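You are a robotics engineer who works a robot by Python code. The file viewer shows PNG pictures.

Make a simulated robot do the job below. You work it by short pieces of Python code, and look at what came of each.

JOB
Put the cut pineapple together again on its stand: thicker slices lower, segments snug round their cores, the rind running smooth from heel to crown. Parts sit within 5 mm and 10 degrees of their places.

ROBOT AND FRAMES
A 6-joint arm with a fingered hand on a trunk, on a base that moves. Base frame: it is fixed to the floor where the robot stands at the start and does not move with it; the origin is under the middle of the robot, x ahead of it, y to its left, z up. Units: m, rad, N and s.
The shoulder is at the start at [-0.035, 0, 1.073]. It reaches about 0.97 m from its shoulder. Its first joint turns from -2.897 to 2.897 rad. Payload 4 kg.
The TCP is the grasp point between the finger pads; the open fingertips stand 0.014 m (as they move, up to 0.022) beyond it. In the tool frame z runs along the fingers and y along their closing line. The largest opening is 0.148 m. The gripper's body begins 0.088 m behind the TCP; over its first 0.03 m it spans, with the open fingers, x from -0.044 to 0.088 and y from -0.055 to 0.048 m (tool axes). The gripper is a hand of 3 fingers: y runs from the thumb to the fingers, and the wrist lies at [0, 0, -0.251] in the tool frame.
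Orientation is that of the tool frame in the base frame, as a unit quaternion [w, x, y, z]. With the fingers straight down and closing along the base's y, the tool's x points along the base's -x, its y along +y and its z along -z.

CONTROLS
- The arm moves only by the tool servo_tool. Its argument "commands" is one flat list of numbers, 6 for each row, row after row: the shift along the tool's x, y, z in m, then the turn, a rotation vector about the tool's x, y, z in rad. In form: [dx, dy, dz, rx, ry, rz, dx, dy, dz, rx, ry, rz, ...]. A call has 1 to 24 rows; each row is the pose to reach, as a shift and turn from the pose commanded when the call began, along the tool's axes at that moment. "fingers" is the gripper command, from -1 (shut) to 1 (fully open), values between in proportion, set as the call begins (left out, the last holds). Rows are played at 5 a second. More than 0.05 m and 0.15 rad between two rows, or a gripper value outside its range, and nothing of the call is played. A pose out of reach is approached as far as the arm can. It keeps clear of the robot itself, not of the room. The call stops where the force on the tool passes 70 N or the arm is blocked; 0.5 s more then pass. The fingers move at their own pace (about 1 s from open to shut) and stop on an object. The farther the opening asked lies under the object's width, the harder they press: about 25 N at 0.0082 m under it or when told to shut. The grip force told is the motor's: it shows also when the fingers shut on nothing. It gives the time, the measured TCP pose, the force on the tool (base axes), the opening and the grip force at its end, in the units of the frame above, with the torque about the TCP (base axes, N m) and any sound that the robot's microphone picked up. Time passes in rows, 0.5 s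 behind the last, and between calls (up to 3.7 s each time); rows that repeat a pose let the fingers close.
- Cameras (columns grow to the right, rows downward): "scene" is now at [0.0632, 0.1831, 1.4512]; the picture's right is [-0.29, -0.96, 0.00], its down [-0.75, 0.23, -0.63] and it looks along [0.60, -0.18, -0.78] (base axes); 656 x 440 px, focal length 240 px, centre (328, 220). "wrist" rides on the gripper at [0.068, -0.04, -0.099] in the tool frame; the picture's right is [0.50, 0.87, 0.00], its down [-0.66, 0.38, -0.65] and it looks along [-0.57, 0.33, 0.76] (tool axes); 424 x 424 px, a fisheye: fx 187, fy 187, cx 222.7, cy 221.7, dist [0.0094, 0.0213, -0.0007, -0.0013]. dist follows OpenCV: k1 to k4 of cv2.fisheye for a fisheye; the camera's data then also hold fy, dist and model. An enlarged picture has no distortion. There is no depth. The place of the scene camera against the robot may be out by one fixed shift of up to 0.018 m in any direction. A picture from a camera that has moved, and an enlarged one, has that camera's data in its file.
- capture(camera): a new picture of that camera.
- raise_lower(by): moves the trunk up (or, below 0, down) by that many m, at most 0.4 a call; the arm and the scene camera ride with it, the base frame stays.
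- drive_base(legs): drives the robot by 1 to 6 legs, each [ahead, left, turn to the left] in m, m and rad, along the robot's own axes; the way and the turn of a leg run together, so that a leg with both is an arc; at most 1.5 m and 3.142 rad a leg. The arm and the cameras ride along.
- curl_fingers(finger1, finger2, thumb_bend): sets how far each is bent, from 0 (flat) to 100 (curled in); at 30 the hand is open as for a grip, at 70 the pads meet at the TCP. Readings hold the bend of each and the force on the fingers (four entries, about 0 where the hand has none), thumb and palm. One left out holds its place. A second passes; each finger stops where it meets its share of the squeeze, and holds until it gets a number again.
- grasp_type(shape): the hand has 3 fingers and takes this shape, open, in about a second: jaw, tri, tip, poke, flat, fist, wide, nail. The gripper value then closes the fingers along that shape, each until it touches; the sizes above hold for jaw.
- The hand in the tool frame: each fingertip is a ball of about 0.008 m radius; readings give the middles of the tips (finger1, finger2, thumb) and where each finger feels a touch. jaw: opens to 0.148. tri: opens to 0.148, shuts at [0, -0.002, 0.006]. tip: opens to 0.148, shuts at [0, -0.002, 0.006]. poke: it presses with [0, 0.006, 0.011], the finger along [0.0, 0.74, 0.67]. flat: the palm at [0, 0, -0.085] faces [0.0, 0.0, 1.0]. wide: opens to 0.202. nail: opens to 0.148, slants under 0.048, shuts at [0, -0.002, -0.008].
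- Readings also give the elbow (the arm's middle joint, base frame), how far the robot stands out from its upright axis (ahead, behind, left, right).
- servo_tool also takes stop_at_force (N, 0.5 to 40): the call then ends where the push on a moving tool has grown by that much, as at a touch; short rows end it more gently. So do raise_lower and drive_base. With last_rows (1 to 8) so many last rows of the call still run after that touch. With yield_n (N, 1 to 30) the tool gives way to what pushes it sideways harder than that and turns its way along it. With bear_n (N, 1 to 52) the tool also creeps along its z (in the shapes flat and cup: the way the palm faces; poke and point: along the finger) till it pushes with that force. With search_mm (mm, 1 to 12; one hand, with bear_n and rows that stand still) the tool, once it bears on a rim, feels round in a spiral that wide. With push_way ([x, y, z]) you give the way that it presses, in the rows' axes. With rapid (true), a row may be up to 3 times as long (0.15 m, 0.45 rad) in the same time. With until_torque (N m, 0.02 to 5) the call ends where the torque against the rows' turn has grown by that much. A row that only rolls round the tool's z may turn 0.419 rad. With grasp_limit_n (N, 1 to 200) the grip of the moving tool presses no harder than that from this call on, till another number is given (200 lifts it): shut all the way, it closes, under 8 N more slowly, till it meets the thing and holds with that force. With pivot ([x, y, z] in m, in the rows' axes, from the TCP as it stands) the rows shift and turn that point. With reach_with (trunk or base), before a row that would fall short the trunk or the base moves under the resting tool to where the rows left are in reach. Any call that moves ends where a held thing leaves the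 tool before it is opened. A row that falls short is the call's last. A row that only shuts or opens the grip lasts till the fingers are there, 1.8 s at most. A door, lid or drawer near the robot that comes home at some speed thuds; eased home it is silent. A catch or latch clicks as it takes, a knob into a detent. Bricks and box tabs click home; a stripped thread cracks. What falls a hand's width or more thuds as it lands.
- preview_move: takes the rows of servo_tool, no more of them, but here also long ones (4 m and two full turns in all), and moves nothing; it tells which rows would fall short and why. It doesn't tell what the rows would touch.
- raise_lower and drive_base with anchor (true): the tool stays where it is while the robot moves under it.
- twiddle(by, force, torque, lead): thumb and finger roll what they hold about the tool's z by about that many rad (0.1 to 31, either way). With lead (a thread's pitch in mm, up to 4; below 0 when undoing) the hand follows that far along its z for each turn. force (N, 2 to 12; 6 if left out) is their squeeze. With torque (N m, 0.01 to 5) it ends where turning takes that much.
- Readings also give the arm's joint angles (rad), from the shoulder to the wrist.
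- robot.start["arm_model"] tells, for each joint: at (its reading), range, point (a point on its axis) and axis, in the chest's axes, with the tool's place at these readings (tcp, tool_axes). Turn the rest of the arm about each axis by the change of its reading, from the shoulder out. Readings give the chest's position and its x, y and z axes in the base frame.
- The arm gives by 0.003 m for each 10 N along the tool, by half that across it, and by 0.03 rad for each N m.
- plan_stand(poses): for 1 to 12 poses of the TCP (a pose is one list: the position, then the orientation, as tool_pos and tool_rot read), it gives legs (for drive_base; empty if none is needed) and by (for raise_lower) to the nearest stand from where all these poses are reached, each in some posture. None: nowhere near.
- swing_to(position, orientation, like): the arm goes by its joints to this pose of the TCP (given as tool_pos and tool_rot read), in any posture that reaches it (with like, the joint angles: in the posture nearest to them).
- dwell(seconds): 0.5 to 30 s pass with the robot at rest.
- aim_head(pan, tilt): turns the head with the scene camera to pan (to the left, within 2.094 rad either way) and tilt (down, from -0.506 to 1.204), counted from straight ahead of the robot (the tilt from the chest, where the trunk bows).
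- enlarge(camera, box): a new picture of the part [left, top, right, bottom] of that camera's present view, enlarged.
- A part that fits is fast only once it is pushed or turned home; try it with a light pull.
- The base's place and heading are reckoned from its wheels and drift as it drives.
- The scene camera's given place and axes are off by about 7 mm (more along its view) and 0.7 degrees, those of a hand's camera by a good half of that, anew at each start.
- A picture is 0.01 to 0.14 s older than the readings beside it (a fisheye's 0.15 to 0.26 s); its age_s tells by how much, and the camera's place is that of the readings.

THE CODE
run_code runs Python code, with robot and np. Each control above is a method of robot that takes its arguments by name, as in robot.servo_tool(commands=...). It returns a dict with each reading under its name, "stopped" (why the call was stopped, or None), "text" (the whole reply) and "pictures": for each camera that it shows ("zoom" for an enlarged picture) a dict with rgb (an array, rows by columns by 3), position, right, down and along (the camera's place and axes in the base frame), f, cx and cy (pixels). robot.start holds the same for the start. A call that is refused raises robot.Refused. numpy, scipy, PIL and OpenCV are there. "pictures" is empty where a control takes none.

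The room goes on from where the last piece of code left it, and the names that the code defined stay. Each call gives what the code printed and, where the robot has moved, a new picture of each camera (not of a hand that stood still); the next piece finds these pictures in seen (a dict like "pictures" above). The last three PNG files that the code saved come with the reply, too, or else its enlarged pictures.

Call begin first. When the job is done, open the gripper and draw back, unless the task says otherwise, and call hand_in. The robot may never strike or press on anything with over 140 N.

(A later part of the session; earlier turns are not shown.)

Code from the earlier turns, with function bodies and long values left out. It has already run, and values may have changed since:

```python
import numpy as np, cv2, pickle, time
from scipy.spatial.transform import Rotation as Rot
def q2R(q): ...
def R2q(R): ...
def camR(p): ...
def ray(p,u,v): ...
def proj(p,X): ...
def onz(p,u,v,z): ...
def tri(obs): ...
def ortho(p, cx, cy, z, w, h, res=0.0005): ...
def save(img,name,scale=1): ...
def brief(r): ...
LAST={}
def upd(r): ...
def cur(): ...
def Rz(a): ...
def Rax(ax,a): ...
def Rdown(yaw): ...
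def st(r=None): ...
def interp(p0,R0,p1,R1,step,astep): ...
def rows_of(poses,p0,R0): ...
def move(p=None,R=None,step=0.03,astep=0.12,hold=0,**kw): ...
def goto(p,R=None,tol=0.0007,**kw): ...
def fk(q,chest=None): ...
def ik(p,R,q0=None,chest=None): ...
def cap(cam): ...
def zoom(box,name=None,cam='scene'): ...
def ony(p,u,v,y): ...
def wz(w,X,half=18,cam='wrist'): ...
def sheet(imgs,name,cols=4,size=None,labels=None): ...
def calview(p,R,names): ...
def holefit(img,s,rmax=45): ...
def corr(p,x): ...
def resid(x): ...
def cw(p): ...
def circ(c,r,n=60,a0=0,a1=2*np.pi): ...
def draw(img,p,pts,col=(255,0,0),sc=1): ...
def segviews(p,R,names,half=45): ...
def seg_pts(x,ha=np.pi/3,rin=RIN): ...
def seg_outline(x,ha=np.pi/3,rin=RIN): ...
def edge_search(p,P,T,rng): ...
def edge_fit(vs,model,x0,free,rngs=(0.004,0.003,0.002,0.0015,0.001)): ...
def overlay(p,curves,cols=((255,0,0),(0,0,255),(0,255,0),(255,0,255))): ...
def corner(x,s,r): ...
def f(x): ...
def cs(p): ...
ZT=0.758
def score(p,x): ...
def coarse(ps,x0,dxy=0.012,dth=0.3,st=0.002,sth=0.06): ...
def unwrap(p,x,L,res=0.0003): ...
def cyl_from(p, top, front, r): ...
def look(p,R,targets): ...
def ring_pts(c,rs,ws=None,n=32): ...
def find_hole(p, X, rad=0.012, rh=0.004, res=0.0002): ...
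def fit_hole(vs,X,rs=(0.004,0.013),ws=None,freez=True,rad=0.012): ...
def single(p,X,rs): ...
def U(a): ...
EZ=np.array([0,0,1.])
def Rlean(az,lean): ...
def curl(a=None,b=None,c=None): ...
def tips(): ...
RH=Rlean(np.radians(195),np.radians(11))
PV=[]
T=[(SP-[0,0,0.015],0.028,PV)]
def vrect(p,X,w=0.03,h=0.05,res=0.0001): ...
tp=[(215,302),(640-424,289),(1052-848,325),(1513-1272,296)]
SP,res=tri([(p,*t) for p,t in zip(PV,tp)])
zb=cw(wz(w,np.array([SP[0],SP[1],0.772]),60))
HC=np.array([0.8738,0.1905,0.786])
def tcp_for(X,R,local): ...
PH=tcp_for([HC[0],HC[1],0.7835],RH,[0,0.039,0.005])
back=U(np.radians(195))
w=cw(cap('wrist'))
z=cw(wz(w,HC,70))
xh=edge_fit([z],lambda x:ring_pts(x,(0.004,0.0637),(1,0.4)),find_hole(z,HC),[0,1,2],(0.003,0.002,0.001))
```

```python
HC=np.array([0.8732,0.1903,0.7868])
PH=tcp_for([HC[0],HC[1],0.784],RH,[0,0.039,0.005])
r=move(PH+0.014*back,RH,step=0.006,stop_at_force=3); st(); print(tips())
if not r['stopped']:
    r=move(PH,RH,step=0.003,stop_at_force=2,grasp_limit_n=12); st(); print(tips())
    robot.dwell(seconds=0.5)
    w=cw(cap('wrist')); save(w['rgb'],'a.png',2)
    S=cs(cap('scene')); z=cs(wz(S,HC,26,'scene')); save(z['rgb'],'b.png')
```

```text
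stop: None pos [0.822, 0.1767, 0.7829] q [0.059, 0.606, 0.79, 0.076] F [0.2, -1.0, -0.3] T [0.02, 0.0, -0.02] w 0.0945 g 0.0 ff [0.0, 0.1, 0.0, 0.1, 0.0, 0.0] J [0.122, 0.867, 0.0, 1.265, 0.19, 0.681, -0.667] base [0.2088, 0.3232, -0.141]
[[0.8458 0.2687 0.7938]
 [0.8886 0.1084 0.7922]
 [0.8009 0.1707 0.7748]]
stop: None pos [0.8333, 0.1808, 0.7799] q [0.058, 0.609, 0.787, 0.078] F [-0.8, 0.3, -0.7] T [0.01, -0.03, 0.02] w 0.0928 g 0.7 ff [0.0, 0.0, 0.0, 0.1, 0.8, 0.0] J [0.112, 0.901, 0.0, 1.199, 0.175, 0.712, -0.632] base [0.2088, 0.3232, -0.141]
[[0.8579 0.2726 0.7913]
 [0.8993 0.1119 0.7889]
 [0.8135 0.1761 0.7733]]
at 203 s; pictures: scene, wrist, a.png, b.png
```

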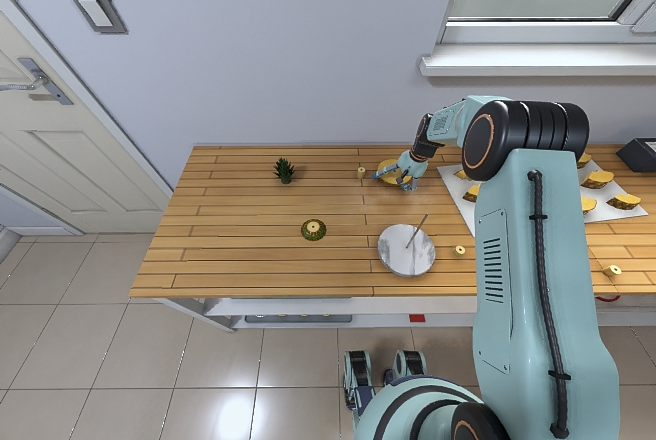

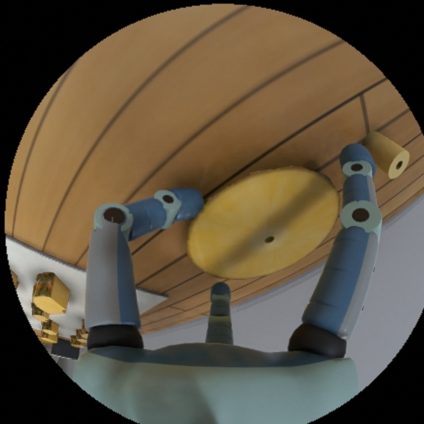

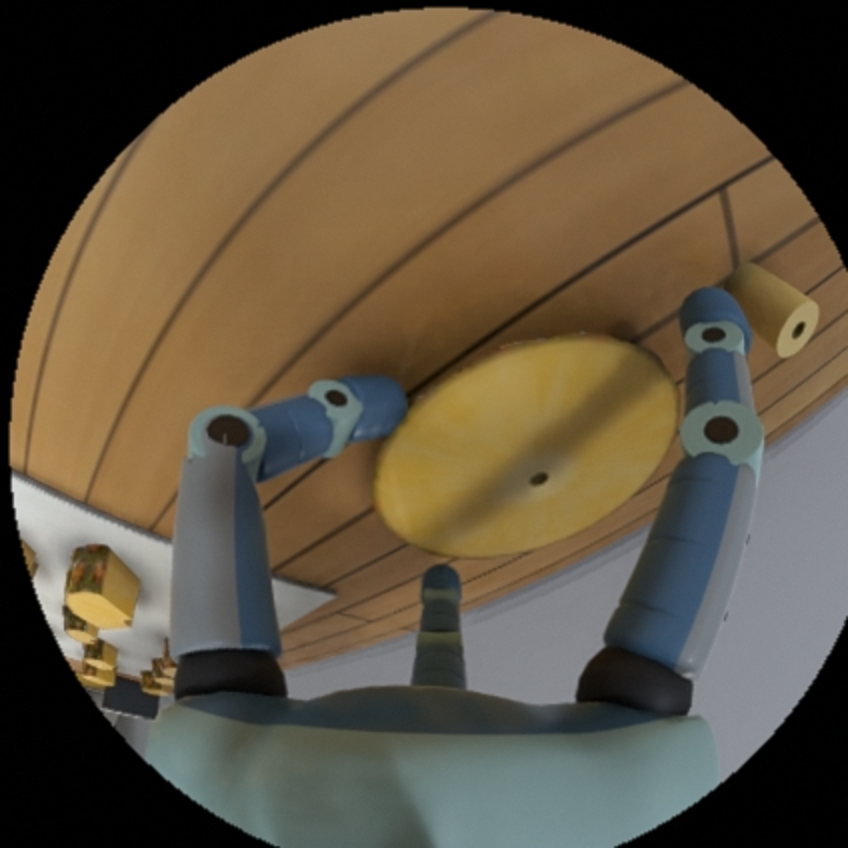

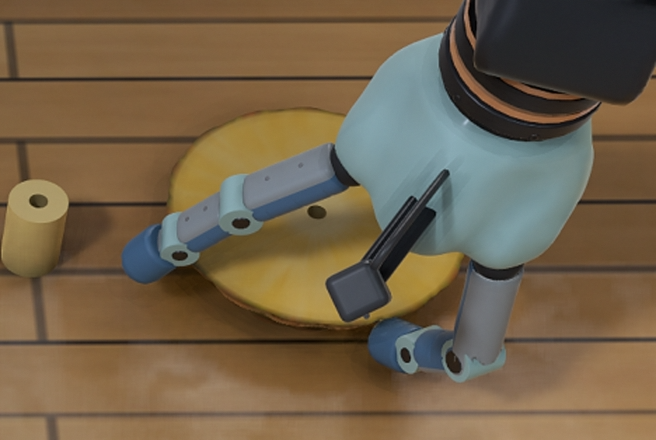

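```python
def disc_pts(x,rs,ws=None,n=32):
    P,T,Wt=ring_pts([0,0,0],rs,ws,n); R=Rot.from_rotvec([x[3],x[4],0]).as_matrix()
    return P@R.T+x[:3],T@R.T,Wt
def heel_meas(X,name=None,free=(0,1,2,3,4)):
    robot.dwell(seconds=0.5); w=cw(cap('wrist')); z=cw(wz(w,X,88)); upd(robot.dwell(seconds=0.5))
    x0=np.r_[find_hole(z,X),0,0]
    x,e,n=edge_fit([z],lambda x:disc_pts(x,(0.004,0.0637),(1,0.4),48),x0,list(free),(0.004,0.003,0.002,0.001))
    P,_,_=disc_pts(x,(0.0637,),None,60); P2,_,_=disc_pts(x,(0.004,),None,30)
    if name: save(overlay(z,[P,P2]),name,2)
    p,R=cur(); print('heel',x[:3],'tilt deg',np.degrees(x[3:5]),e,n,'local',R.T@(x[:3]-p)); return x
x=heel_meas(HC)
r=curl(36,36,None); r=upd(robot.dwell(seconds=0.7)); st(); print(r['bend'],r['fingertips']); print(r['text'])
x=heel_meas(x[:3],'a.png')
```

```text
heel [0.8781 0.1922 0.7872] tilt deg [0.502 0.38 ] 0.03664553505072776 96 local [-0.0002  0.0467  0.0022]
stop: None pos [0.8339, 0.1815, 0.7801] q [0.059, 0.609, 0.787, 0.077] F [-0.5, -0.8, 0.2] T [-0.05, -0.08, -0.01] w 0.0813 g 2.2 ff [2.2, 2.6, 0.0, 0.1, 0.0, 0.0] J [0.11, 0.899, 0.0, 1.203, 0.173, 0.709, -0.63] base [0.2088, 0.3231, -0.141]
[31.0, 30.0, 60.0] [[0.0716, 0.0402, 0.0048], [-0.0707, 0.0407, 0.0048], [-0.0001, -0.0254, 0.0051]]
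time_s: 206.2
tool_pos: [0.8339, 0.1815, 0.7801]
tool_rot: [0.059, 0.609, 0.787, 0.077]
wrist_force: [-0.5, -0.8, 0.2]
mean force: [0.82, -0.46, 0.9]
ft_torque: [-0.05, -0.08, -0.01]
width: 0.0813
gripper_force: 2.2
shape: fingers
bend: [31.0, 30.0, 60.0]
finger forces: [2.2, 2.6, 0.0, 0.1, 0.0, 0.0]
fingertips: [[0.0716, 0.0402, 0.0048], [-0.0707, 0.0407, 0.0048], [-0.0001, -0.0254, 0.0051]]
touch: [[0.0646, 0.0408, 0.0024], [-0.0635, 0.0425, 0.0026], -]
joint angles: [0.11, 0.899, 0.0, 1.203, 0.173, 0.709, -0.63]
elbow: [0.5038, 0.2448, 1.2174]
trunk travel left (down, up): [-0.225, 0.092]
robot x, y, heading: [0.2088, 0.3231, -0.141]
stands out: [0.719, 0.302, 0.335, 0.26]
chest position: [0.1434, 0.3332, 1.0781]
chest axes: [[0.9752, -0.143, -0.1687], [0.145, 0.9894, 0.0], [0.1669, -0.0245, 0.9857]]
head pan, tilt: [-0.002, 0.998]
stops so far: 1
heel [0.8782 0.1933 0.7864] tilt deg [0.3999 0.0573] 0.03515910098884911 93 local [0.0003 0.0462 0.0027]
at 207 s; pictures: scene, wrist, a.png
```

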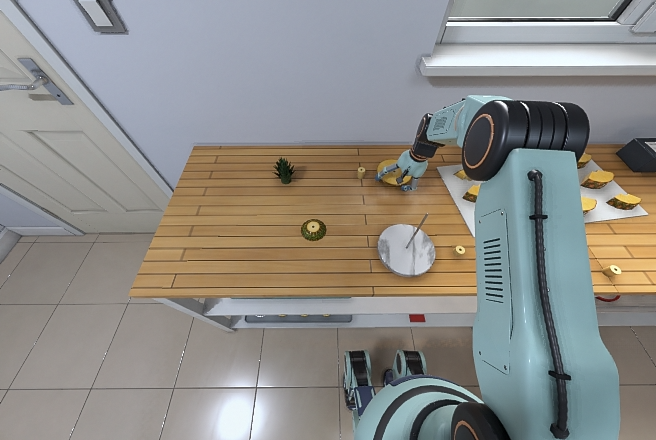

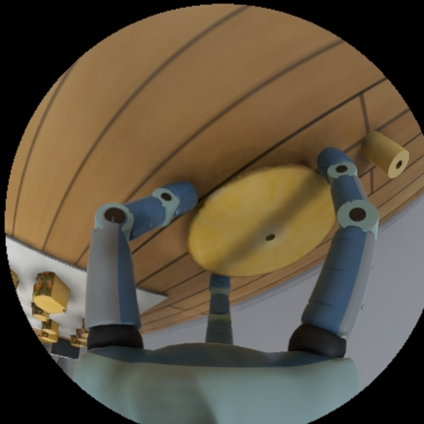

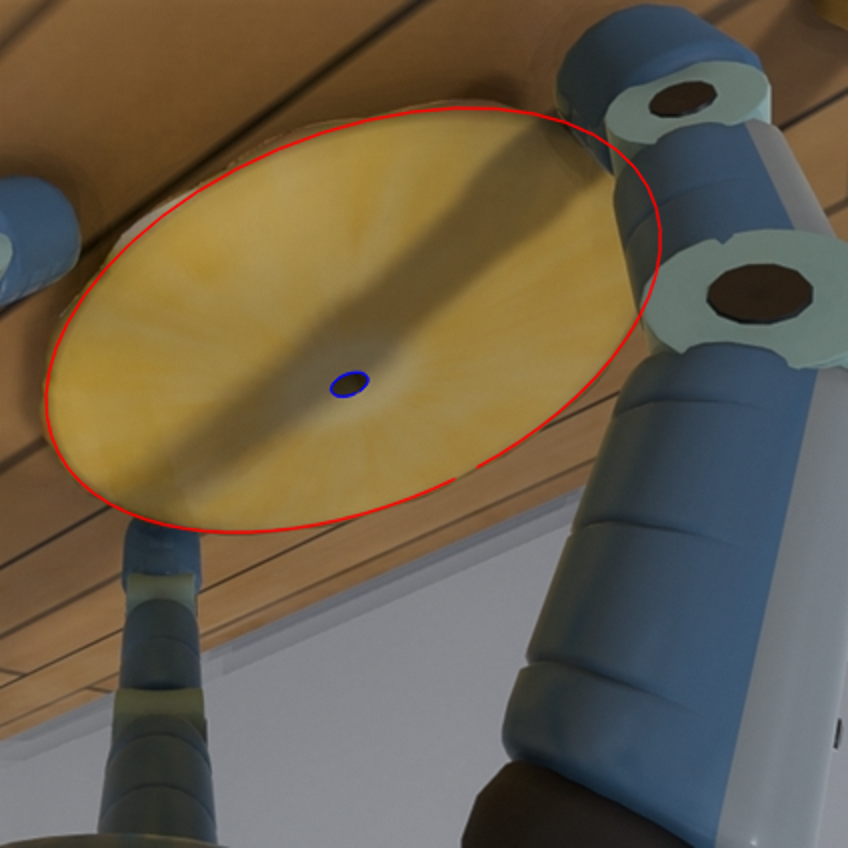

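```python
curl(20,20,55); upd(robot.dwell(seconds=0.5))
HC=np.array([0.8782,0.1930,0.7868])
PH=tcp_for([HC[0],HC[1],0.7845],RH,[0,0.038,0.005])
r=goto(PH,RH,step=0.003); st(); print(tips(),LAST['fingertips'])
x=heel_meas(HC)
r=curl(50,50,None); r=upd(robot.dwell(seconds=0.7)); st(); print(r['bend'],r['fingertips'],r.get('touch'))
x=heel_meas(x[:3],'a.png')
```

```text
stop: None pos [0.8428, 0.184, 0.7818] q [0.057, 0.605, 0.791, 0.077] F [0.4, 0.3, 0.1] T [-0.03, -0.01, -0.01] w 0.0955 g 0.1 ff [0.0, 0.0, 0.0, 0.1, 0.1, 0.1] J [0.105, 0.92, 0.0, 1.155, 0.169, 0.738, -0.627] base [0.2088, 0.3231, -0.141]
[[0.8656 0.2736 0.7908]
 [0.9078 0.1175 0.7902]
 [0.8157 0.1767 0.7753]] [[0.0805, 0.0463, 0.0001], [-0.0812, 0.0461, 0.0001], [0.0, -0.0288, 0.001]]
heel [0.8792 0.1937 0.7859] tilt deg [0.546  0.3136] 0.035187181582983784 95 local [-0.0002  0.0376  0.0032]
stop: None pos [0.8421, 0.1826, 0.7833] q [0.059, 0.605, 0.791, 0.078] F [-0.1, -0.2, 2.7] T [-0.02, -0.11, 0.02] w 0.0858 g 3.3 ff [3.4, 3.6, 0.1, 0.0, 0.0, 0.0] J [0.105, 0.916, 0.0, 1.157, 0.171, 0.735, -0.632] base [0.2088, 0.3231, -0.141]
[30.0, 30.0, 55.0] [[0.0697, 0.0399, 0.0076], [-0.0704, 0.0394, 0.0064], [-0.0002, -0.0327, 0.0038]] [[0.0641, 0.0394, 0.0039], [-0.0648, 0.038, 0.0041], None]
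heel [0.8765 0.1913 0.7855] tilt deg [1.2262 0.2557] 0.03317254669524816 93 local [-0.0007  0.0352  0.0048]
at 215 s; pictures: scene, wrist, a.png
```

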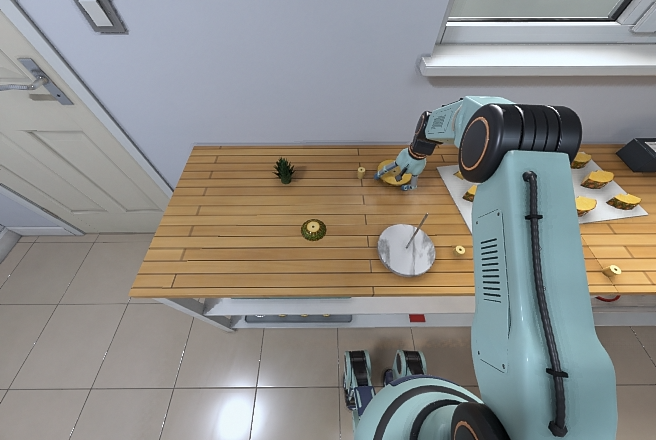

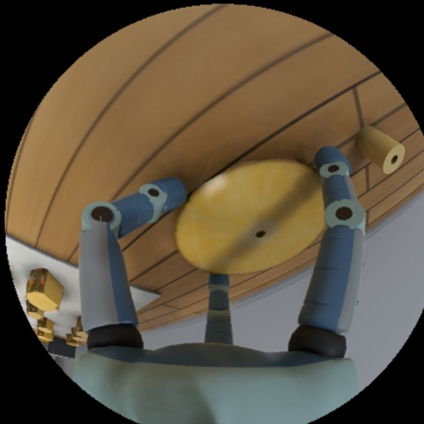

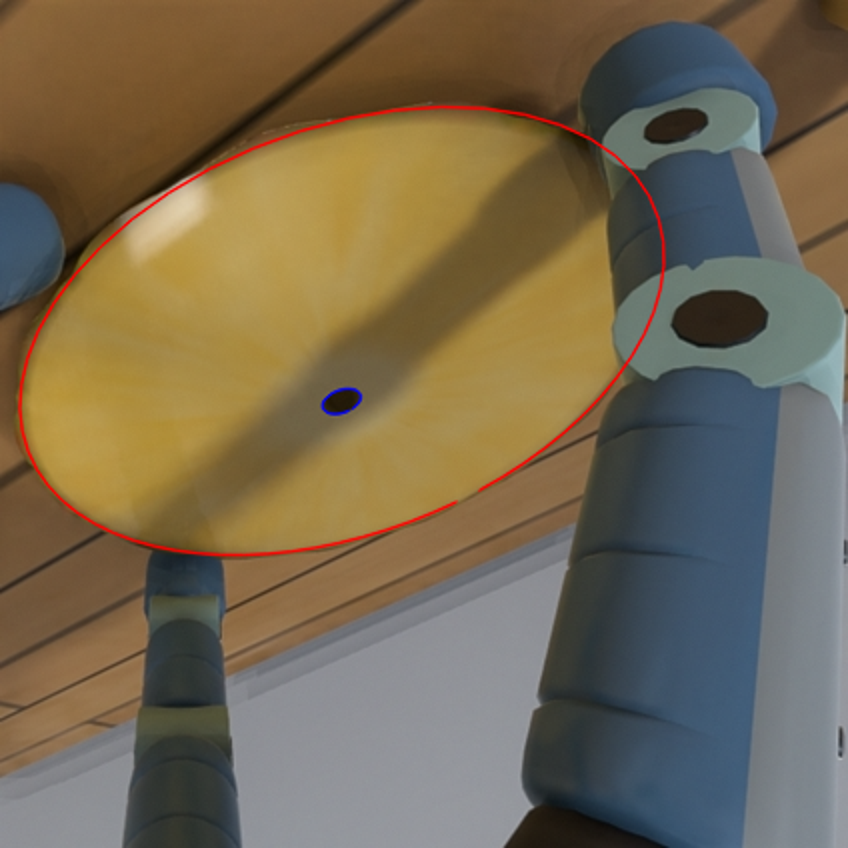

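```python
r=move(hold=1,grasp_limit_n=25); r=curl(50,50,None); r=upd(robot.dwell(seconds=0.5)); st(); print(r['bend'],r['fingertips'],r.get('touch'),r['mean force'])
r=curl(None,None,57); r=upd(robot.dwell(seconds=0.5)); st(); print(r['bend'],r['fingertips'],r.get('touch'),r['mean force'])
x=heel_meas(x[:3])
p,R=cur(); r=move(p+[0,0,0.015],RH,step=0.004); r=upd(robot.dwell(seconds=1)); st(); print(r['bend'],r['fingertips'],r.get('touch'),r['mean force'])
x=heel_meas(x[:3]+[0,0,0.014],'a.png')
```

```text
stop: None pos [0.842, 0.183, 0.7808] q [0.058, 0.606, 0.79, 0.077] F [0.4, 0.3, -0.3] T [-0.04, 0.0, -0.01] w 0.0878 g 1.1 ff [0.7, 1.2, 0.1, 0.0, 0.0, 0.0] J [0.105, 0.92, 0.0, 1.154, 0.168, 0.74, -0.625] base [0.2088, 0.3231, -0.141]
[30.0, 30.0, 55.0] [[0.0708, 0.0403, 0.0036], [-0.0708, 0.0401, 0.0045], [0.0001, -0.0345, 0.0048]] [[0.0653, 0.0394, 0.0031], [-0.0651, 0.0384, 0.0024], None] [0.36, -0.44, 0.09]
stop: None pos [0.842, 0.1831, 0.7808] q [0.058, 0.606, 0.79, 0.077] F [-0.2, -0.4, -0.1] T [-0.01, 0.05, 0.0] w 0.0872 g 1.0 ff [0.8, 1.1, 0.0, 0.0, 0.0, 0.0] J [0.105, 0.92, 0.0, 1.152, 0.168, 0.74, -0.627] base [0.2088, 0.3232, -0.141]
[30.0, 31.0, 56.0] [[0.0705, 0.0402, 0.0018], [-0.0705, 0.0402, 0.003], [0.0002, -0.0325, 0.0049]] [[0.064, 0.0402, 0.0032], [-0.065, 0.0387, 0.0022], None] [0.09, -0.48, 0.12]
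heel [0.8773 0.1928 0.787 ] tilt deg [0.8071 0.3211] 0.032372818124089264 96 local [0.0002 0.0371 0.001 ]
STOPPED: stopped in row 4: the held thing left the tool; the commanded pose is now the measured one
stop: None pos [0.8425, 0.183, 0.7889] q [0.058, 0.606, 0.79, 0.078] F [-0.9, -0.7, 0.6] T [-0.01, 0.0, 0.0] w 0.0869 g 0.0 ff [0.0, 0.1, 0.0, 0.0, 0.1, 0.0] J [0.105, 0.908, 0.0, 1.155, 0.166, 0.749, -0.625] base [0.2088, 0.3231, -0.141]
[31.0, 31.0, 56.0] [[0.0699, 0.0395, 0.0023], [-0.0698, 0.0402, 0.0037], [0.0, -0.034, 0.0065]] None [0.06, 0.08, 0.11]
heel [0.8679 0.2007 0.8017] tilt deg [2.062  2.6612] 0.13864981324867298 64 local [ 0.0105  0.031  -0.0069]
at 223 s; pictures: scene, wrist, a.png
```

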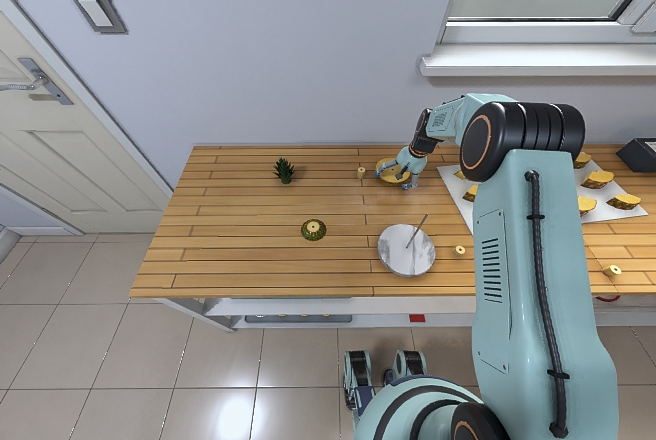

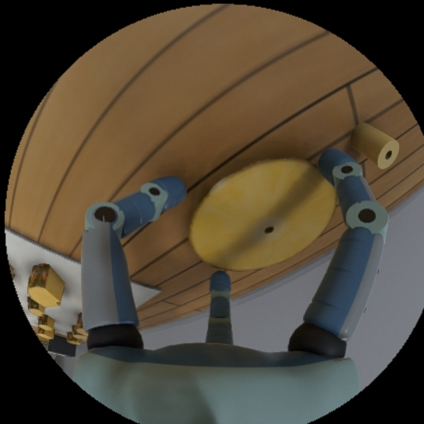

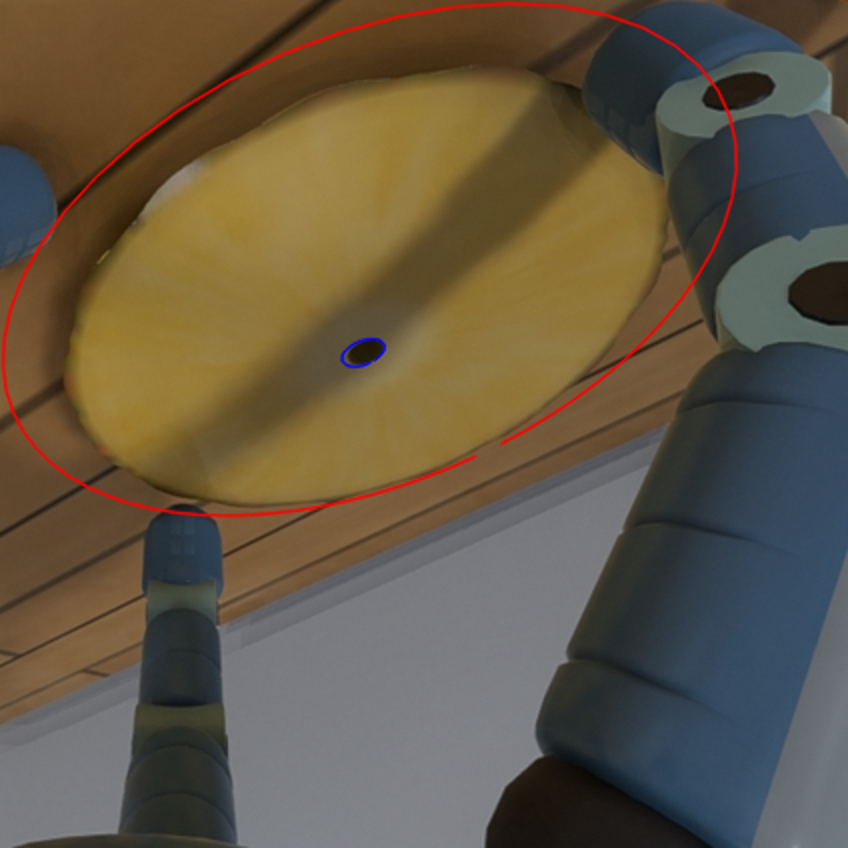

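```python
def gs(tag=''):
    r=upd(robot.dwell(seconds=0.6)); print(tag,'ff',r['finger forces'],'g',r['gripper_force'],'bend',r['bend'],'tips',r['fingertips'],'touch',r.get('touch'),'F',r.get('mean force'),'pos',r['tool_pos']); return r
curl(20,20,54)
x=heel_meas(HC)
HC=np.array([x[0],x[1],0.7868])
PH=tcp_for([HC[0],HC[1],0.783],RH,[0,0.037,0.005])
r=goto(PH,RH,step=0.003); gs('open')
x=heel_meas(HC)
r=curl(45,45,None); print(r['finger forces']); gs('a'); gs('b')
x=heel_meas(x[:3],'a.png')
```

```text
heel [0.8861 0.1952 0.7879] tilt deg [0.3521 0.723 ] 0.028392097162405205 95 local [0.0004 0.0442 0.0096]
open ff [0.1, 0.1, 0.0, 0.0, 0.1, 0.0] g 0.0 bend [20.0, 20.0, 55.0] tips [[0.0813, 0.0469, -0.0001], [-0.0806, 0.0472, -0.0008], [0.0001, -0.0338, 0.0041]] touch None F [0.45, 0.12, -0.05] pos [0.8507, 0.1849, 0.7792]
heel [0.8868 0.1957 0.7869] tilt deg [0.791  0.3554] 0.03489306686045024 96 local [ 0.001   0.0384 -0.0006]
[7.9, 7.4, 0.1, 0.0, 1.0, 0.0]
a ff [7.5, 7.3, 0.0, 0.0, 0.0, 0.0] g 8.0 bend [32.0, 32.0, 53.0] tips [[0.0698, 0.0373, 0.0061], [-0.0683, 0.0365, 0.0061], [-0.0003, -0.0329, 0.0028]] touch [[0.0628, 0.0384, 0.0017], [-0.0632, 0.0359, 0.0015], None] F [1.14, 0.85, 2.3] pos [0.8505, 0.1858, 0.7813]
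b ff [7.3, 7.2, 0.0, 0.0, 0.0, 0.0] g 7.3 bend [32.0, 33.0, 54.0] tips [[0.0698, 0.0373, 0.0061], [-0.0682, 0.0359, 0.0073], [0.0002, -0.0361, 0.0046]] touch [[0.0627, 0.0378, 0.0017], [-0.063, 0.0358, 0.002], None] F [0.9, 0.46, 2.94] pos [0.8504, 0.1857, 0.7814]
heel [0.8855 0.194  0.7855] tilt deg [1.7052 0.0411] 0.027070835966152423 92 local [-0.0012  0.0362  0.0028]
at 232 s; pictures: scene, wrist, a.png
```

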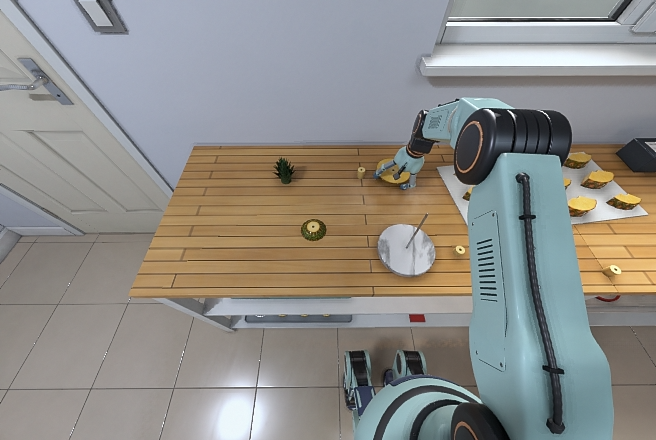

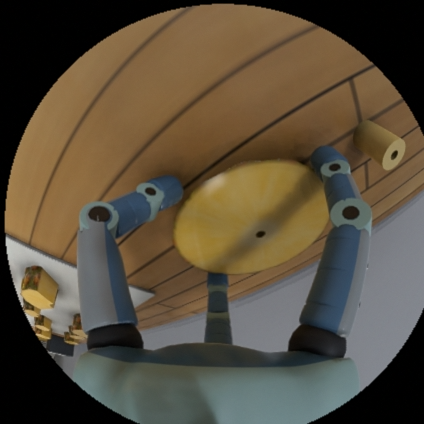

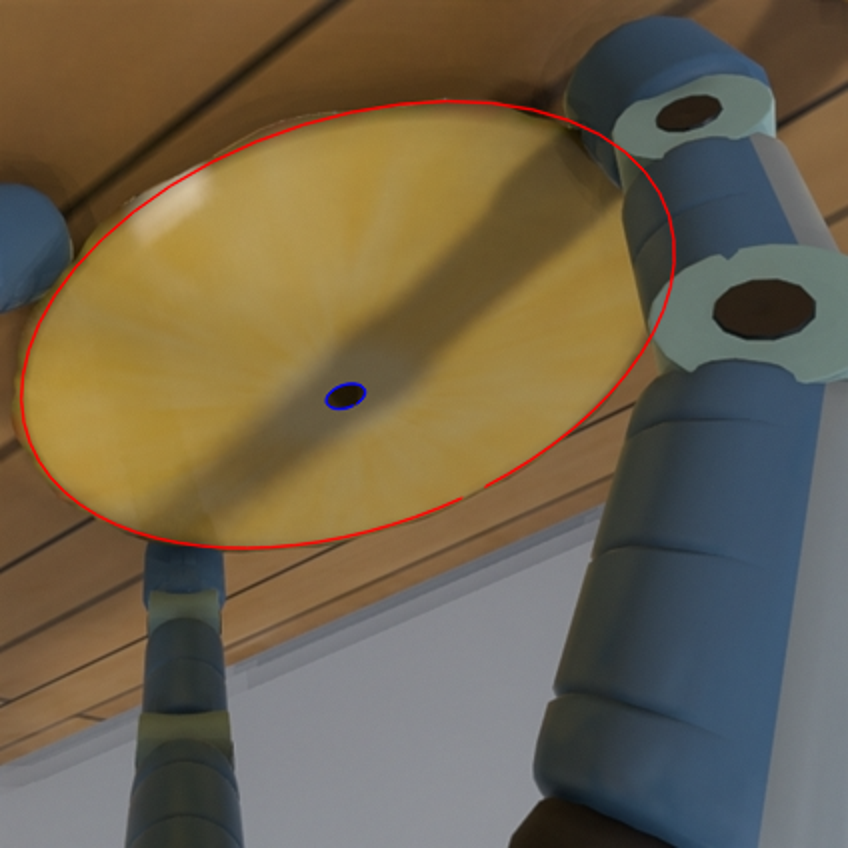

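```python
p,R=cur(); r=move(p+[0,0,0.015],RH,step=0.003); gs('lift')
x=heel_meas(x[:3]+[0,0,0.013],'a.png'); gs()
```

```text
lift ff [7.8, 7.7, 0.0, 0.1, 0.0, 0.1] g 8.0 bend [32.0, 33.0, 54.0] tips [[0.0684, 0.0368, 0.007], [-0.0681, 0.0353, 0.007], [-0.0002, -0.0362, 0.0051]] touch [[0.0631, 0.0378, 0.0028], [-0.0617, 0.0355, 0.0028], None] F [0.08, 0.05, -2.87] pos [0.8502, 0.1855, 0.7948]
heel [0.8839 0.1942 0.7977] tilt deg [2.1961 0.8932] 0.027979841897891183 94 local [-0.0001  0.0347  0.0035]
 ff [7.7, 7.7, 0.0, 0.0, 0.0, 0.1] g 7.8 bend [32.0, 33.0, 54.0] tips [[0.0684, 0.0368, 0.007], [-0.0681, 0.0353, 0.007], [-0.0002, -0.0362, 0.0051]] touch [[0.0629, 0.0371, 0.0026], [-0.0619, 0.035, 0.0031], None] F [-0.17, 0.05, -2.61] pos [0.8502, 0.1855, 0.7948]
at 235 s; pictures: scene, wrist, a.png
```

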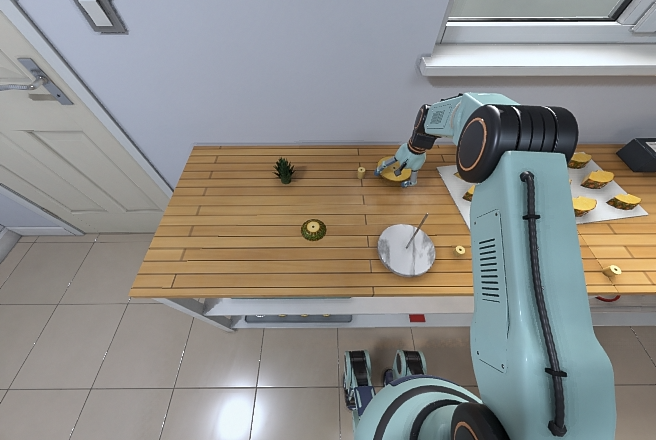

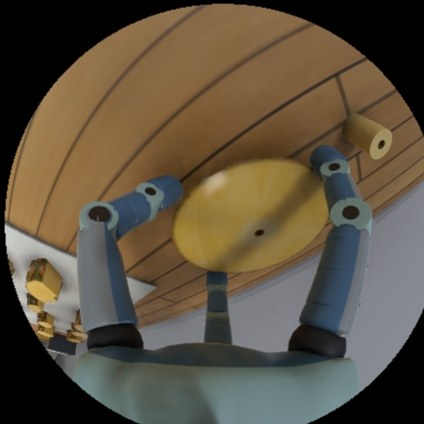

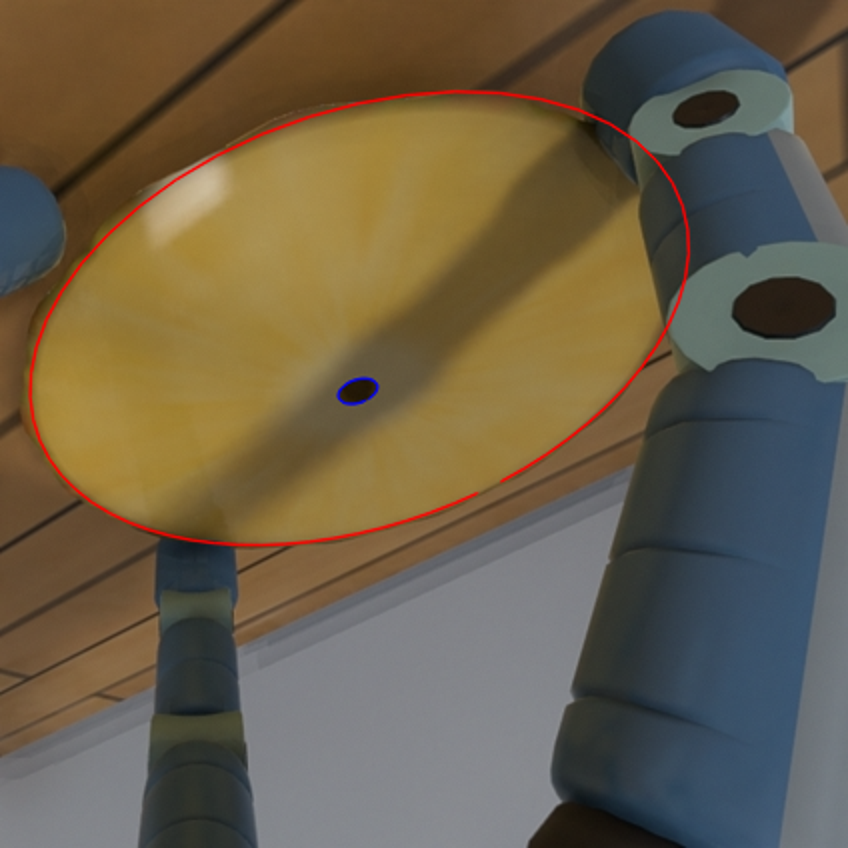

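```python
robot.dwell(seconds=5); x=heel_meas(x[:3])
def smooth(p1,R1=None,vmax=0.02,amax=0.08,**kw):
    p0,R0=cur(); p1=np.array(p1,float); R1=R0 if R1 is None else R1
    rv=Rot.from_matrix(R0.T@R1).as_rotvec()
    n=max(2,int(np.ceil(1.57*max(np.linalg.norm(p1-p0)/vmax,np.linalg.norm(rv)/amax))))
    ss=0.5-0.5*np.cos(np.pi*np.arange(1,n+1)/n)
    poses=[(p0+(p1-p0)*s,R0@Rot.from_rotvec(rv*s).as_matrix()) for s in ss]
    while poses:
        ch=poses[:24]; poses=poses[24:]
        r=upd(robot.servo_tool(commands=rows_of(ch,p0,R0),**kw))
        if r['stopped']: print('STOPPED:',r['stopped']); break
        p0,R0=ch[-1]
    return r
p,R=cur(); loc=R.T@(x[:3]-p)
r=smooth([p[0]-0.03,p[1],0.86],RH,0.012)
if not r['stopped']: r=smooth([0.74,0.21,1.02],RH,0.018)
if not r['stopped']: r=smooth(tcp_for([SP[0],SP[1],1.015],RH,loc),RH,0.018)
gs(); p,R=cur(); x=heel_meas(p+R@loc,'a.png')
S=cs(cap('scene')); z=cs(wz(S,SP,40,'scene')); save(z['rgb'],'b.png')
```

```text
heel [0.8843 0.194  0.7973] tilt deg [2.1765 0.8139] 0.030765535663899307 94 local [-0.0004  0.035   0.004 ]
 ff [7.6, 7.5, 0.0, 0.0, 0.0, 0.1] g 7.1 bend [32.0, 33.0, 54.0] tips [[0.0687, 0.0362, 0.0072], [-0.0681, 0.0353, 0.007], [-0.0002, -0.0362, 0.0051]] touch [[0.063, 0.037, 0.0027], [-0.0627, 0.035, 0.0039], None] F [-0.25, 0.22, -2.26] pos [0.5409, 0.2335, 1.0114]
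heel [0.5736 0.2424 1.0136] tilt deg [ 2.2164 -0.6548] 0.04380964351790445 94 local [-0.0002  0.0337  0.0043]
at 253 s; pictures: scene, wrist, a.png, b.png
```

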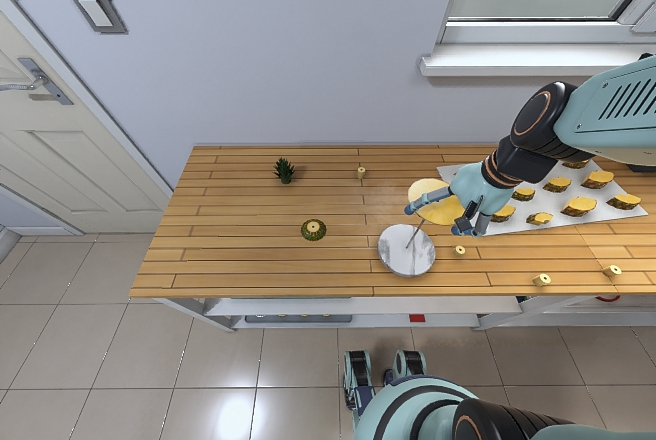

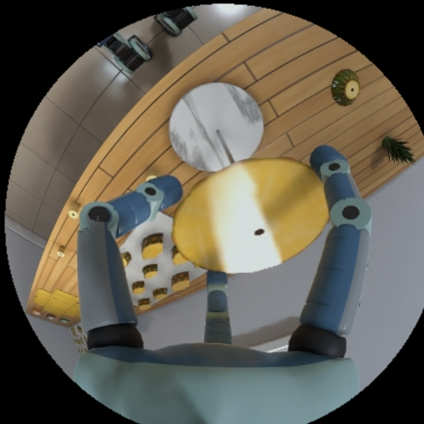

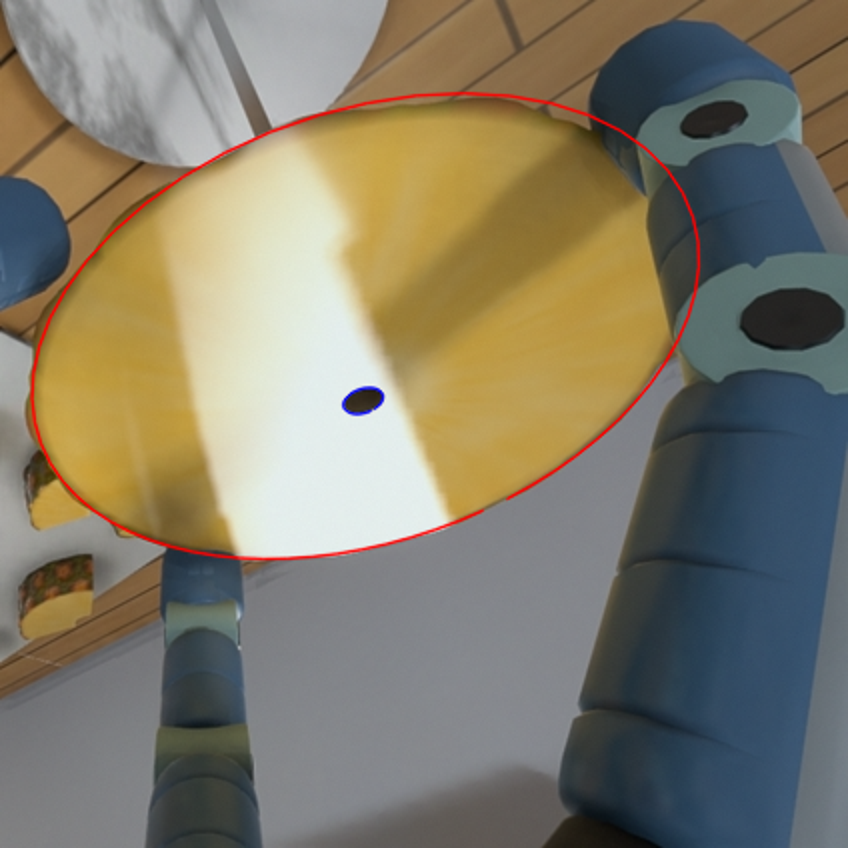

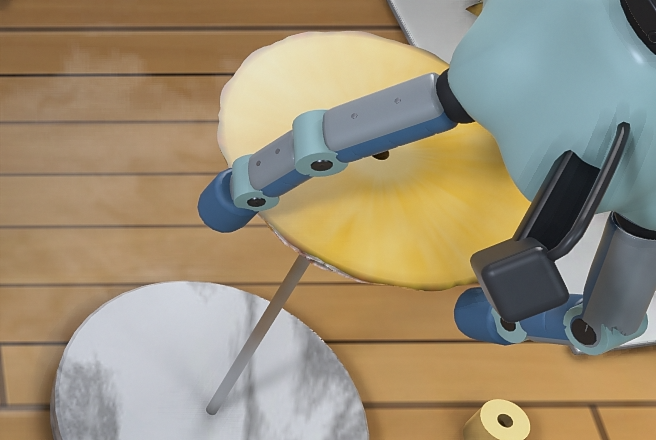

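```python
loc=np.array([-0.0003,0.0345,0.004])
RH2=Rax([1,0,0],np.radians(-1.5))@RH
goto(tcp_for([SP[0],SP[1],0.997],RH2,loc),RH2,step=0.004,tol=0.0005); gs()
p,R=cur(); print('hole',p+R@loc)
r=move(p-[0,0,0.03],R,step=0.002,stop_at_force=2); gs()
p,R=cur(); x=heel_meas(p+R@loc,'a.png')
```

```text
ff [7.6, 7.5, 0.0, 0.0, 0.0, 0.1] g 7.2 bend [32.0, 33.0, 54.0] tips [[0.0687, 0.0362, 0.0072], [-0.0681, 0.0353, 0.007], [-0.0002, -0.0362, 0.0051]] touch [[0.0629, 0.0371, 0.0026], [-0.0621, 0.0354, 0.0035], None] F [-0.01, -0.06, -2.79] pos [0.5389, 0.2368, 0.9943]
hole [0.5724 0.2455 0.9967]
 ff [7.2, 8.1, 0.0, 0.0, 0.0, 0.0] g 7.9 bend [32.0, 33.0, 54.0] tips [[0.0676, 0.0359, 0.007], [-0.0681, 0.0353, 0.007], [-0.0002, -0.0362, 0.0051]] touch [[0.0636, 0.0369, 0.0034], [-0.0618, 0.0348, 0.0044], None] F [0.5, -0.84, -2.26] pos [0.5398, 0.2368, 0.9629]
heel [0.5737 0.2449 0.9645] tilt deg [ 1.0924 -3.7679] 0.042791927730333884 94 local [-0.0009  0.0345  0.0048]
at 261 s; pictures: scene, wrist, a.png
```

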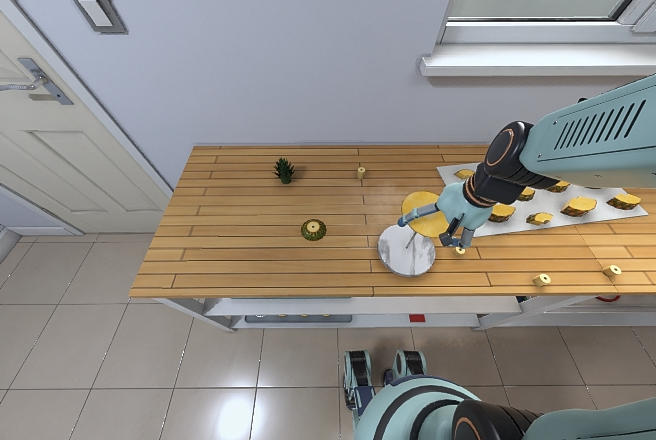

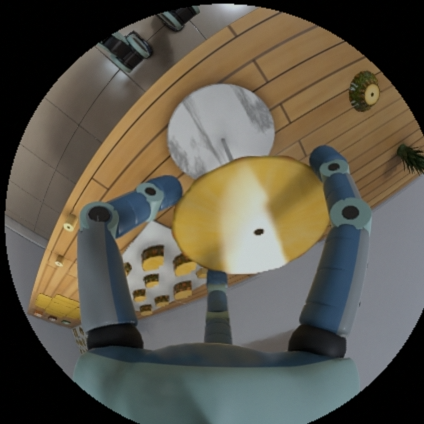

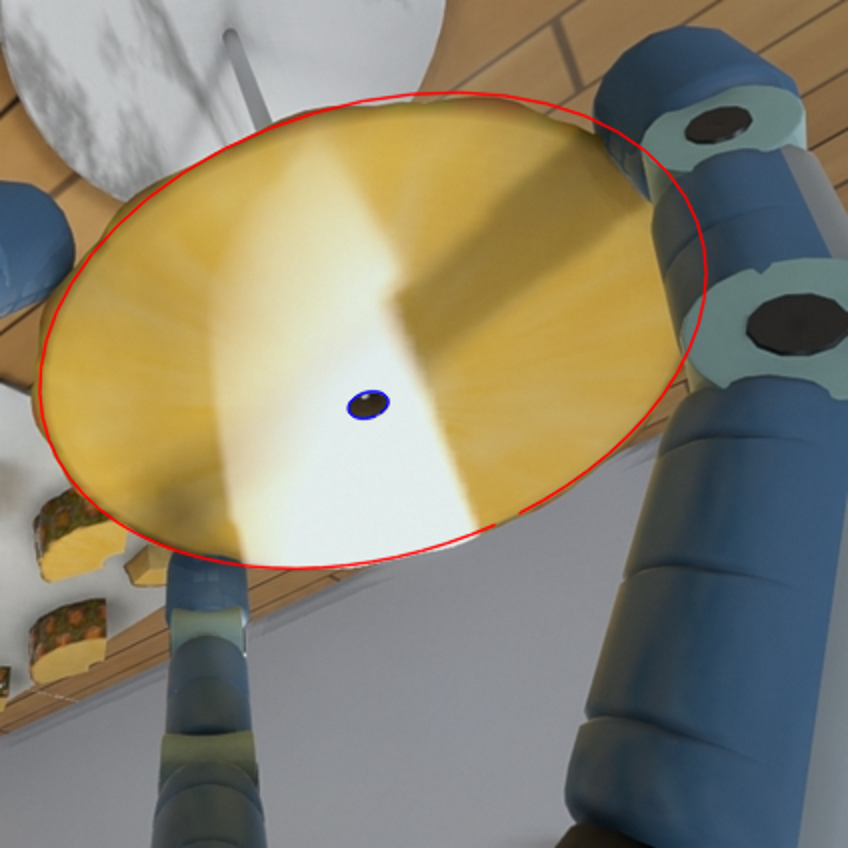

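```python
p,R=cur()
r=move(p+[0.0012,0,-0.012],RH2,step=0.003,stop_at_force=2.5); st()
if not r['stopped']:
    r=move([p[0]+0.0012,p[1],0.885],RH2,step=0.004,stop_at_force=2.5)
gs(); p,R=cur(); print(R.T@(SP-p))
w=cw(cap('wrist')); save(w['rgb'],'a.png',2)
S=cs(cap('scene')); z=cs(wz(S,SP-[0,0,0.03],36,'scene')); save(z['rgb'],'b.png')
```

```text
stop: None pos [0.5421, 0.238, 0.9513] q [0.065, 0.602, 0.793, 0.066] F [-0.4, 0.1, -2.2] T [-0.04, 0.09, -0.01] w 0.0847 g 7.6 ff [7.6, 7.6, 0.1, 0.0, 0.1, 0.0] J [0.168, -0.035, 0.0, 2.314, 0.216, 0.536, -0.756] base [0.2088, 0.3232, -0.141]
 ff [7.6, 7.4, 0.1, 0.0, 0.0, 0.0] g 7.9 bend [33.0, 33.0, 54.0] tips [[0.0676, 0.0359, 0.007], [-0.0682, 0.0343, 0.0073], [-0.0002, -0.0362, 0.0051]] touch [[0.0633, 0.0366, 0.0031], [-0.0618, 0.0342, 0.0063], None] F [0.42, 0.03, -2.4] pos [0.5413, 0.2356, 0.8855]
[-0.0016  0.0487 -0.0691]
at 266 s; pictures: scene, wrist, a.png, b.png
```

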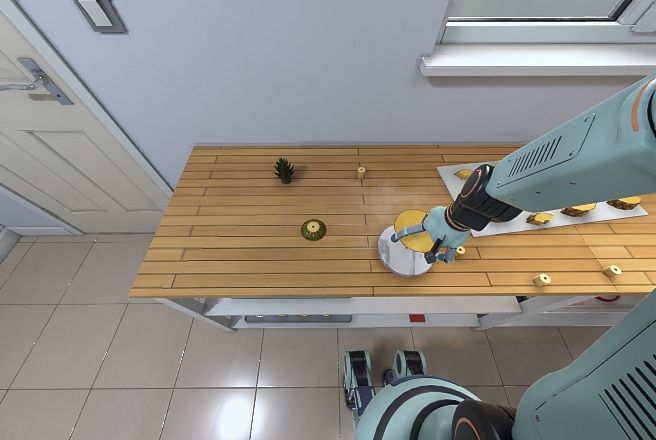

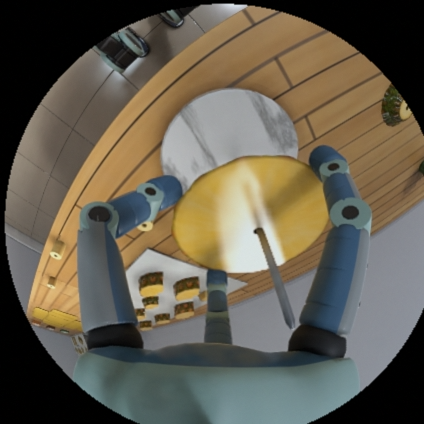

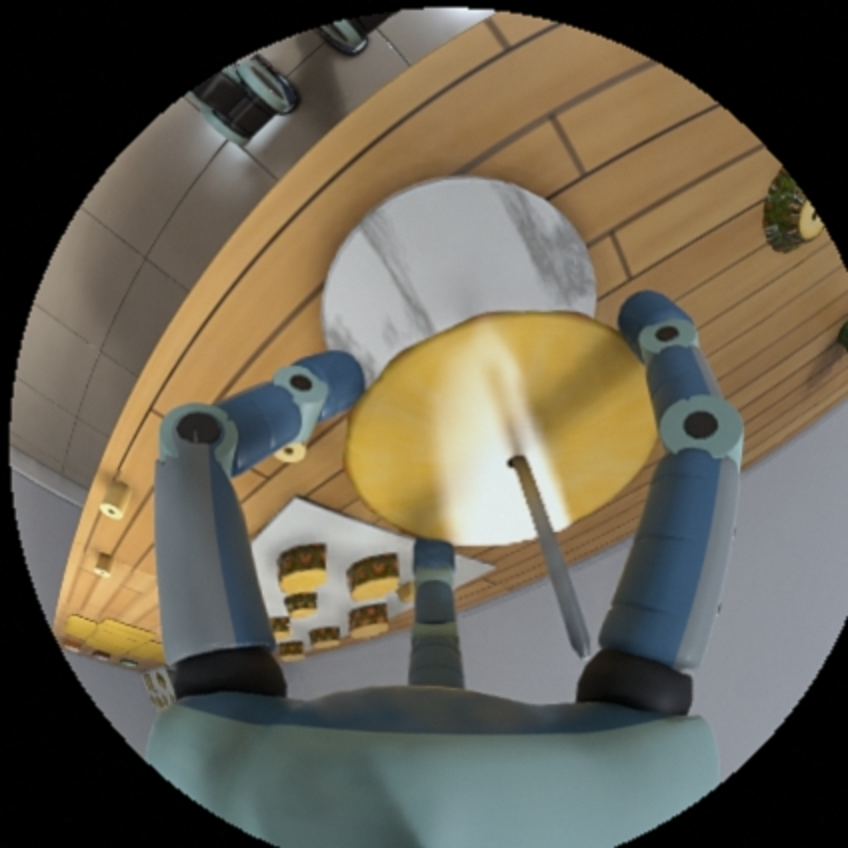

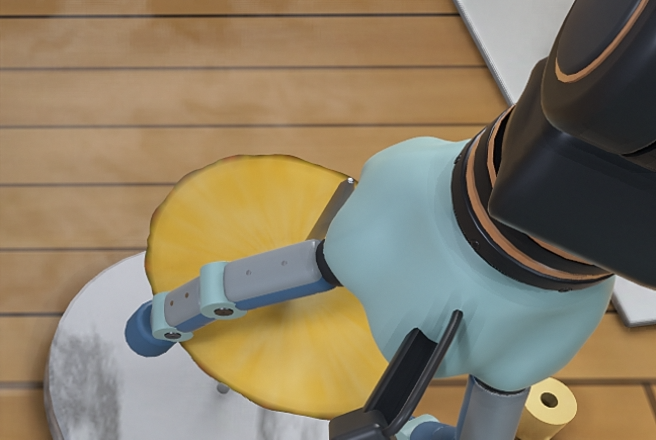

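```python
p,R=cur()
r=move([p[0],p[1]+0.001,0.815],RH2,step=0.004,stop_at_force=2.5); gs()
if not r['stopped']:
    r=move([p[0],p[1]+0.001,0.792],RH2,step=0.0015,stop_at_force=2.0); gs()
p,R=cur(); print(R.T@(SP-p),tips())
x=heel_meas(p+R@loc,'a.png')
S=cs(cap('scene')); z=cs(wz(S,SP-[0,0,0.1],36,'scene')); save(z['rgb'],'b.png')
```

```text
ff [7.6, 7.9, 0.0, 0.1, 0.0, 0.0] g 8.0 bend [33.0, 33.0, 54.0] tips [[0.0676, 0.0359, 0.007], [-0.0682, 0.0343, 0.0073], [-0.0002, -0.0362, 0.0051]] touch [[0.0624, 0.0376, 0.005], [-0.0614, 0.0348, 0.0058], None] F [1.58, 0.24, -2.65] pos [0.5411, 0.2364, 0.8144]
STOPPED: stopped in row 8: the force on the tool changed by as much as was asked; the commanded pose now lies on the row's line, as far along as the tool got
 ff [7.5, 8.0, 0.1, 0.0, 0.1, 0.0] g 8.0 bend [33.0, 33.0, 54.0] tips [[0.0677, 0.0373, 0.0067], [-0.0682, 0.0343, 0.0073], [-0.0002, -0.0362, 0.0051]] touch [[0.0627, 0.0366, 0.0043], [-0.062, 0.0342, 0.0055], None] F [0.75, -0.19, -1.74] pos [0.5397, 0.2361, 0.8057]
[-0.004   0.0646 -0.1473] [[0.5591 0.3112 0.8044]
 [0.591  0.1791 0.8063]
 [0.5063 0.2268 0.7941]]
heel [0.5725 0.2454 0.8066] tilt deg [1.091  0.1427] 0.06855526151865604 90 local [0.0006 0.0337 0.0053]
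at 275 s; pictures: scene, wrist, a.png, b.png
```

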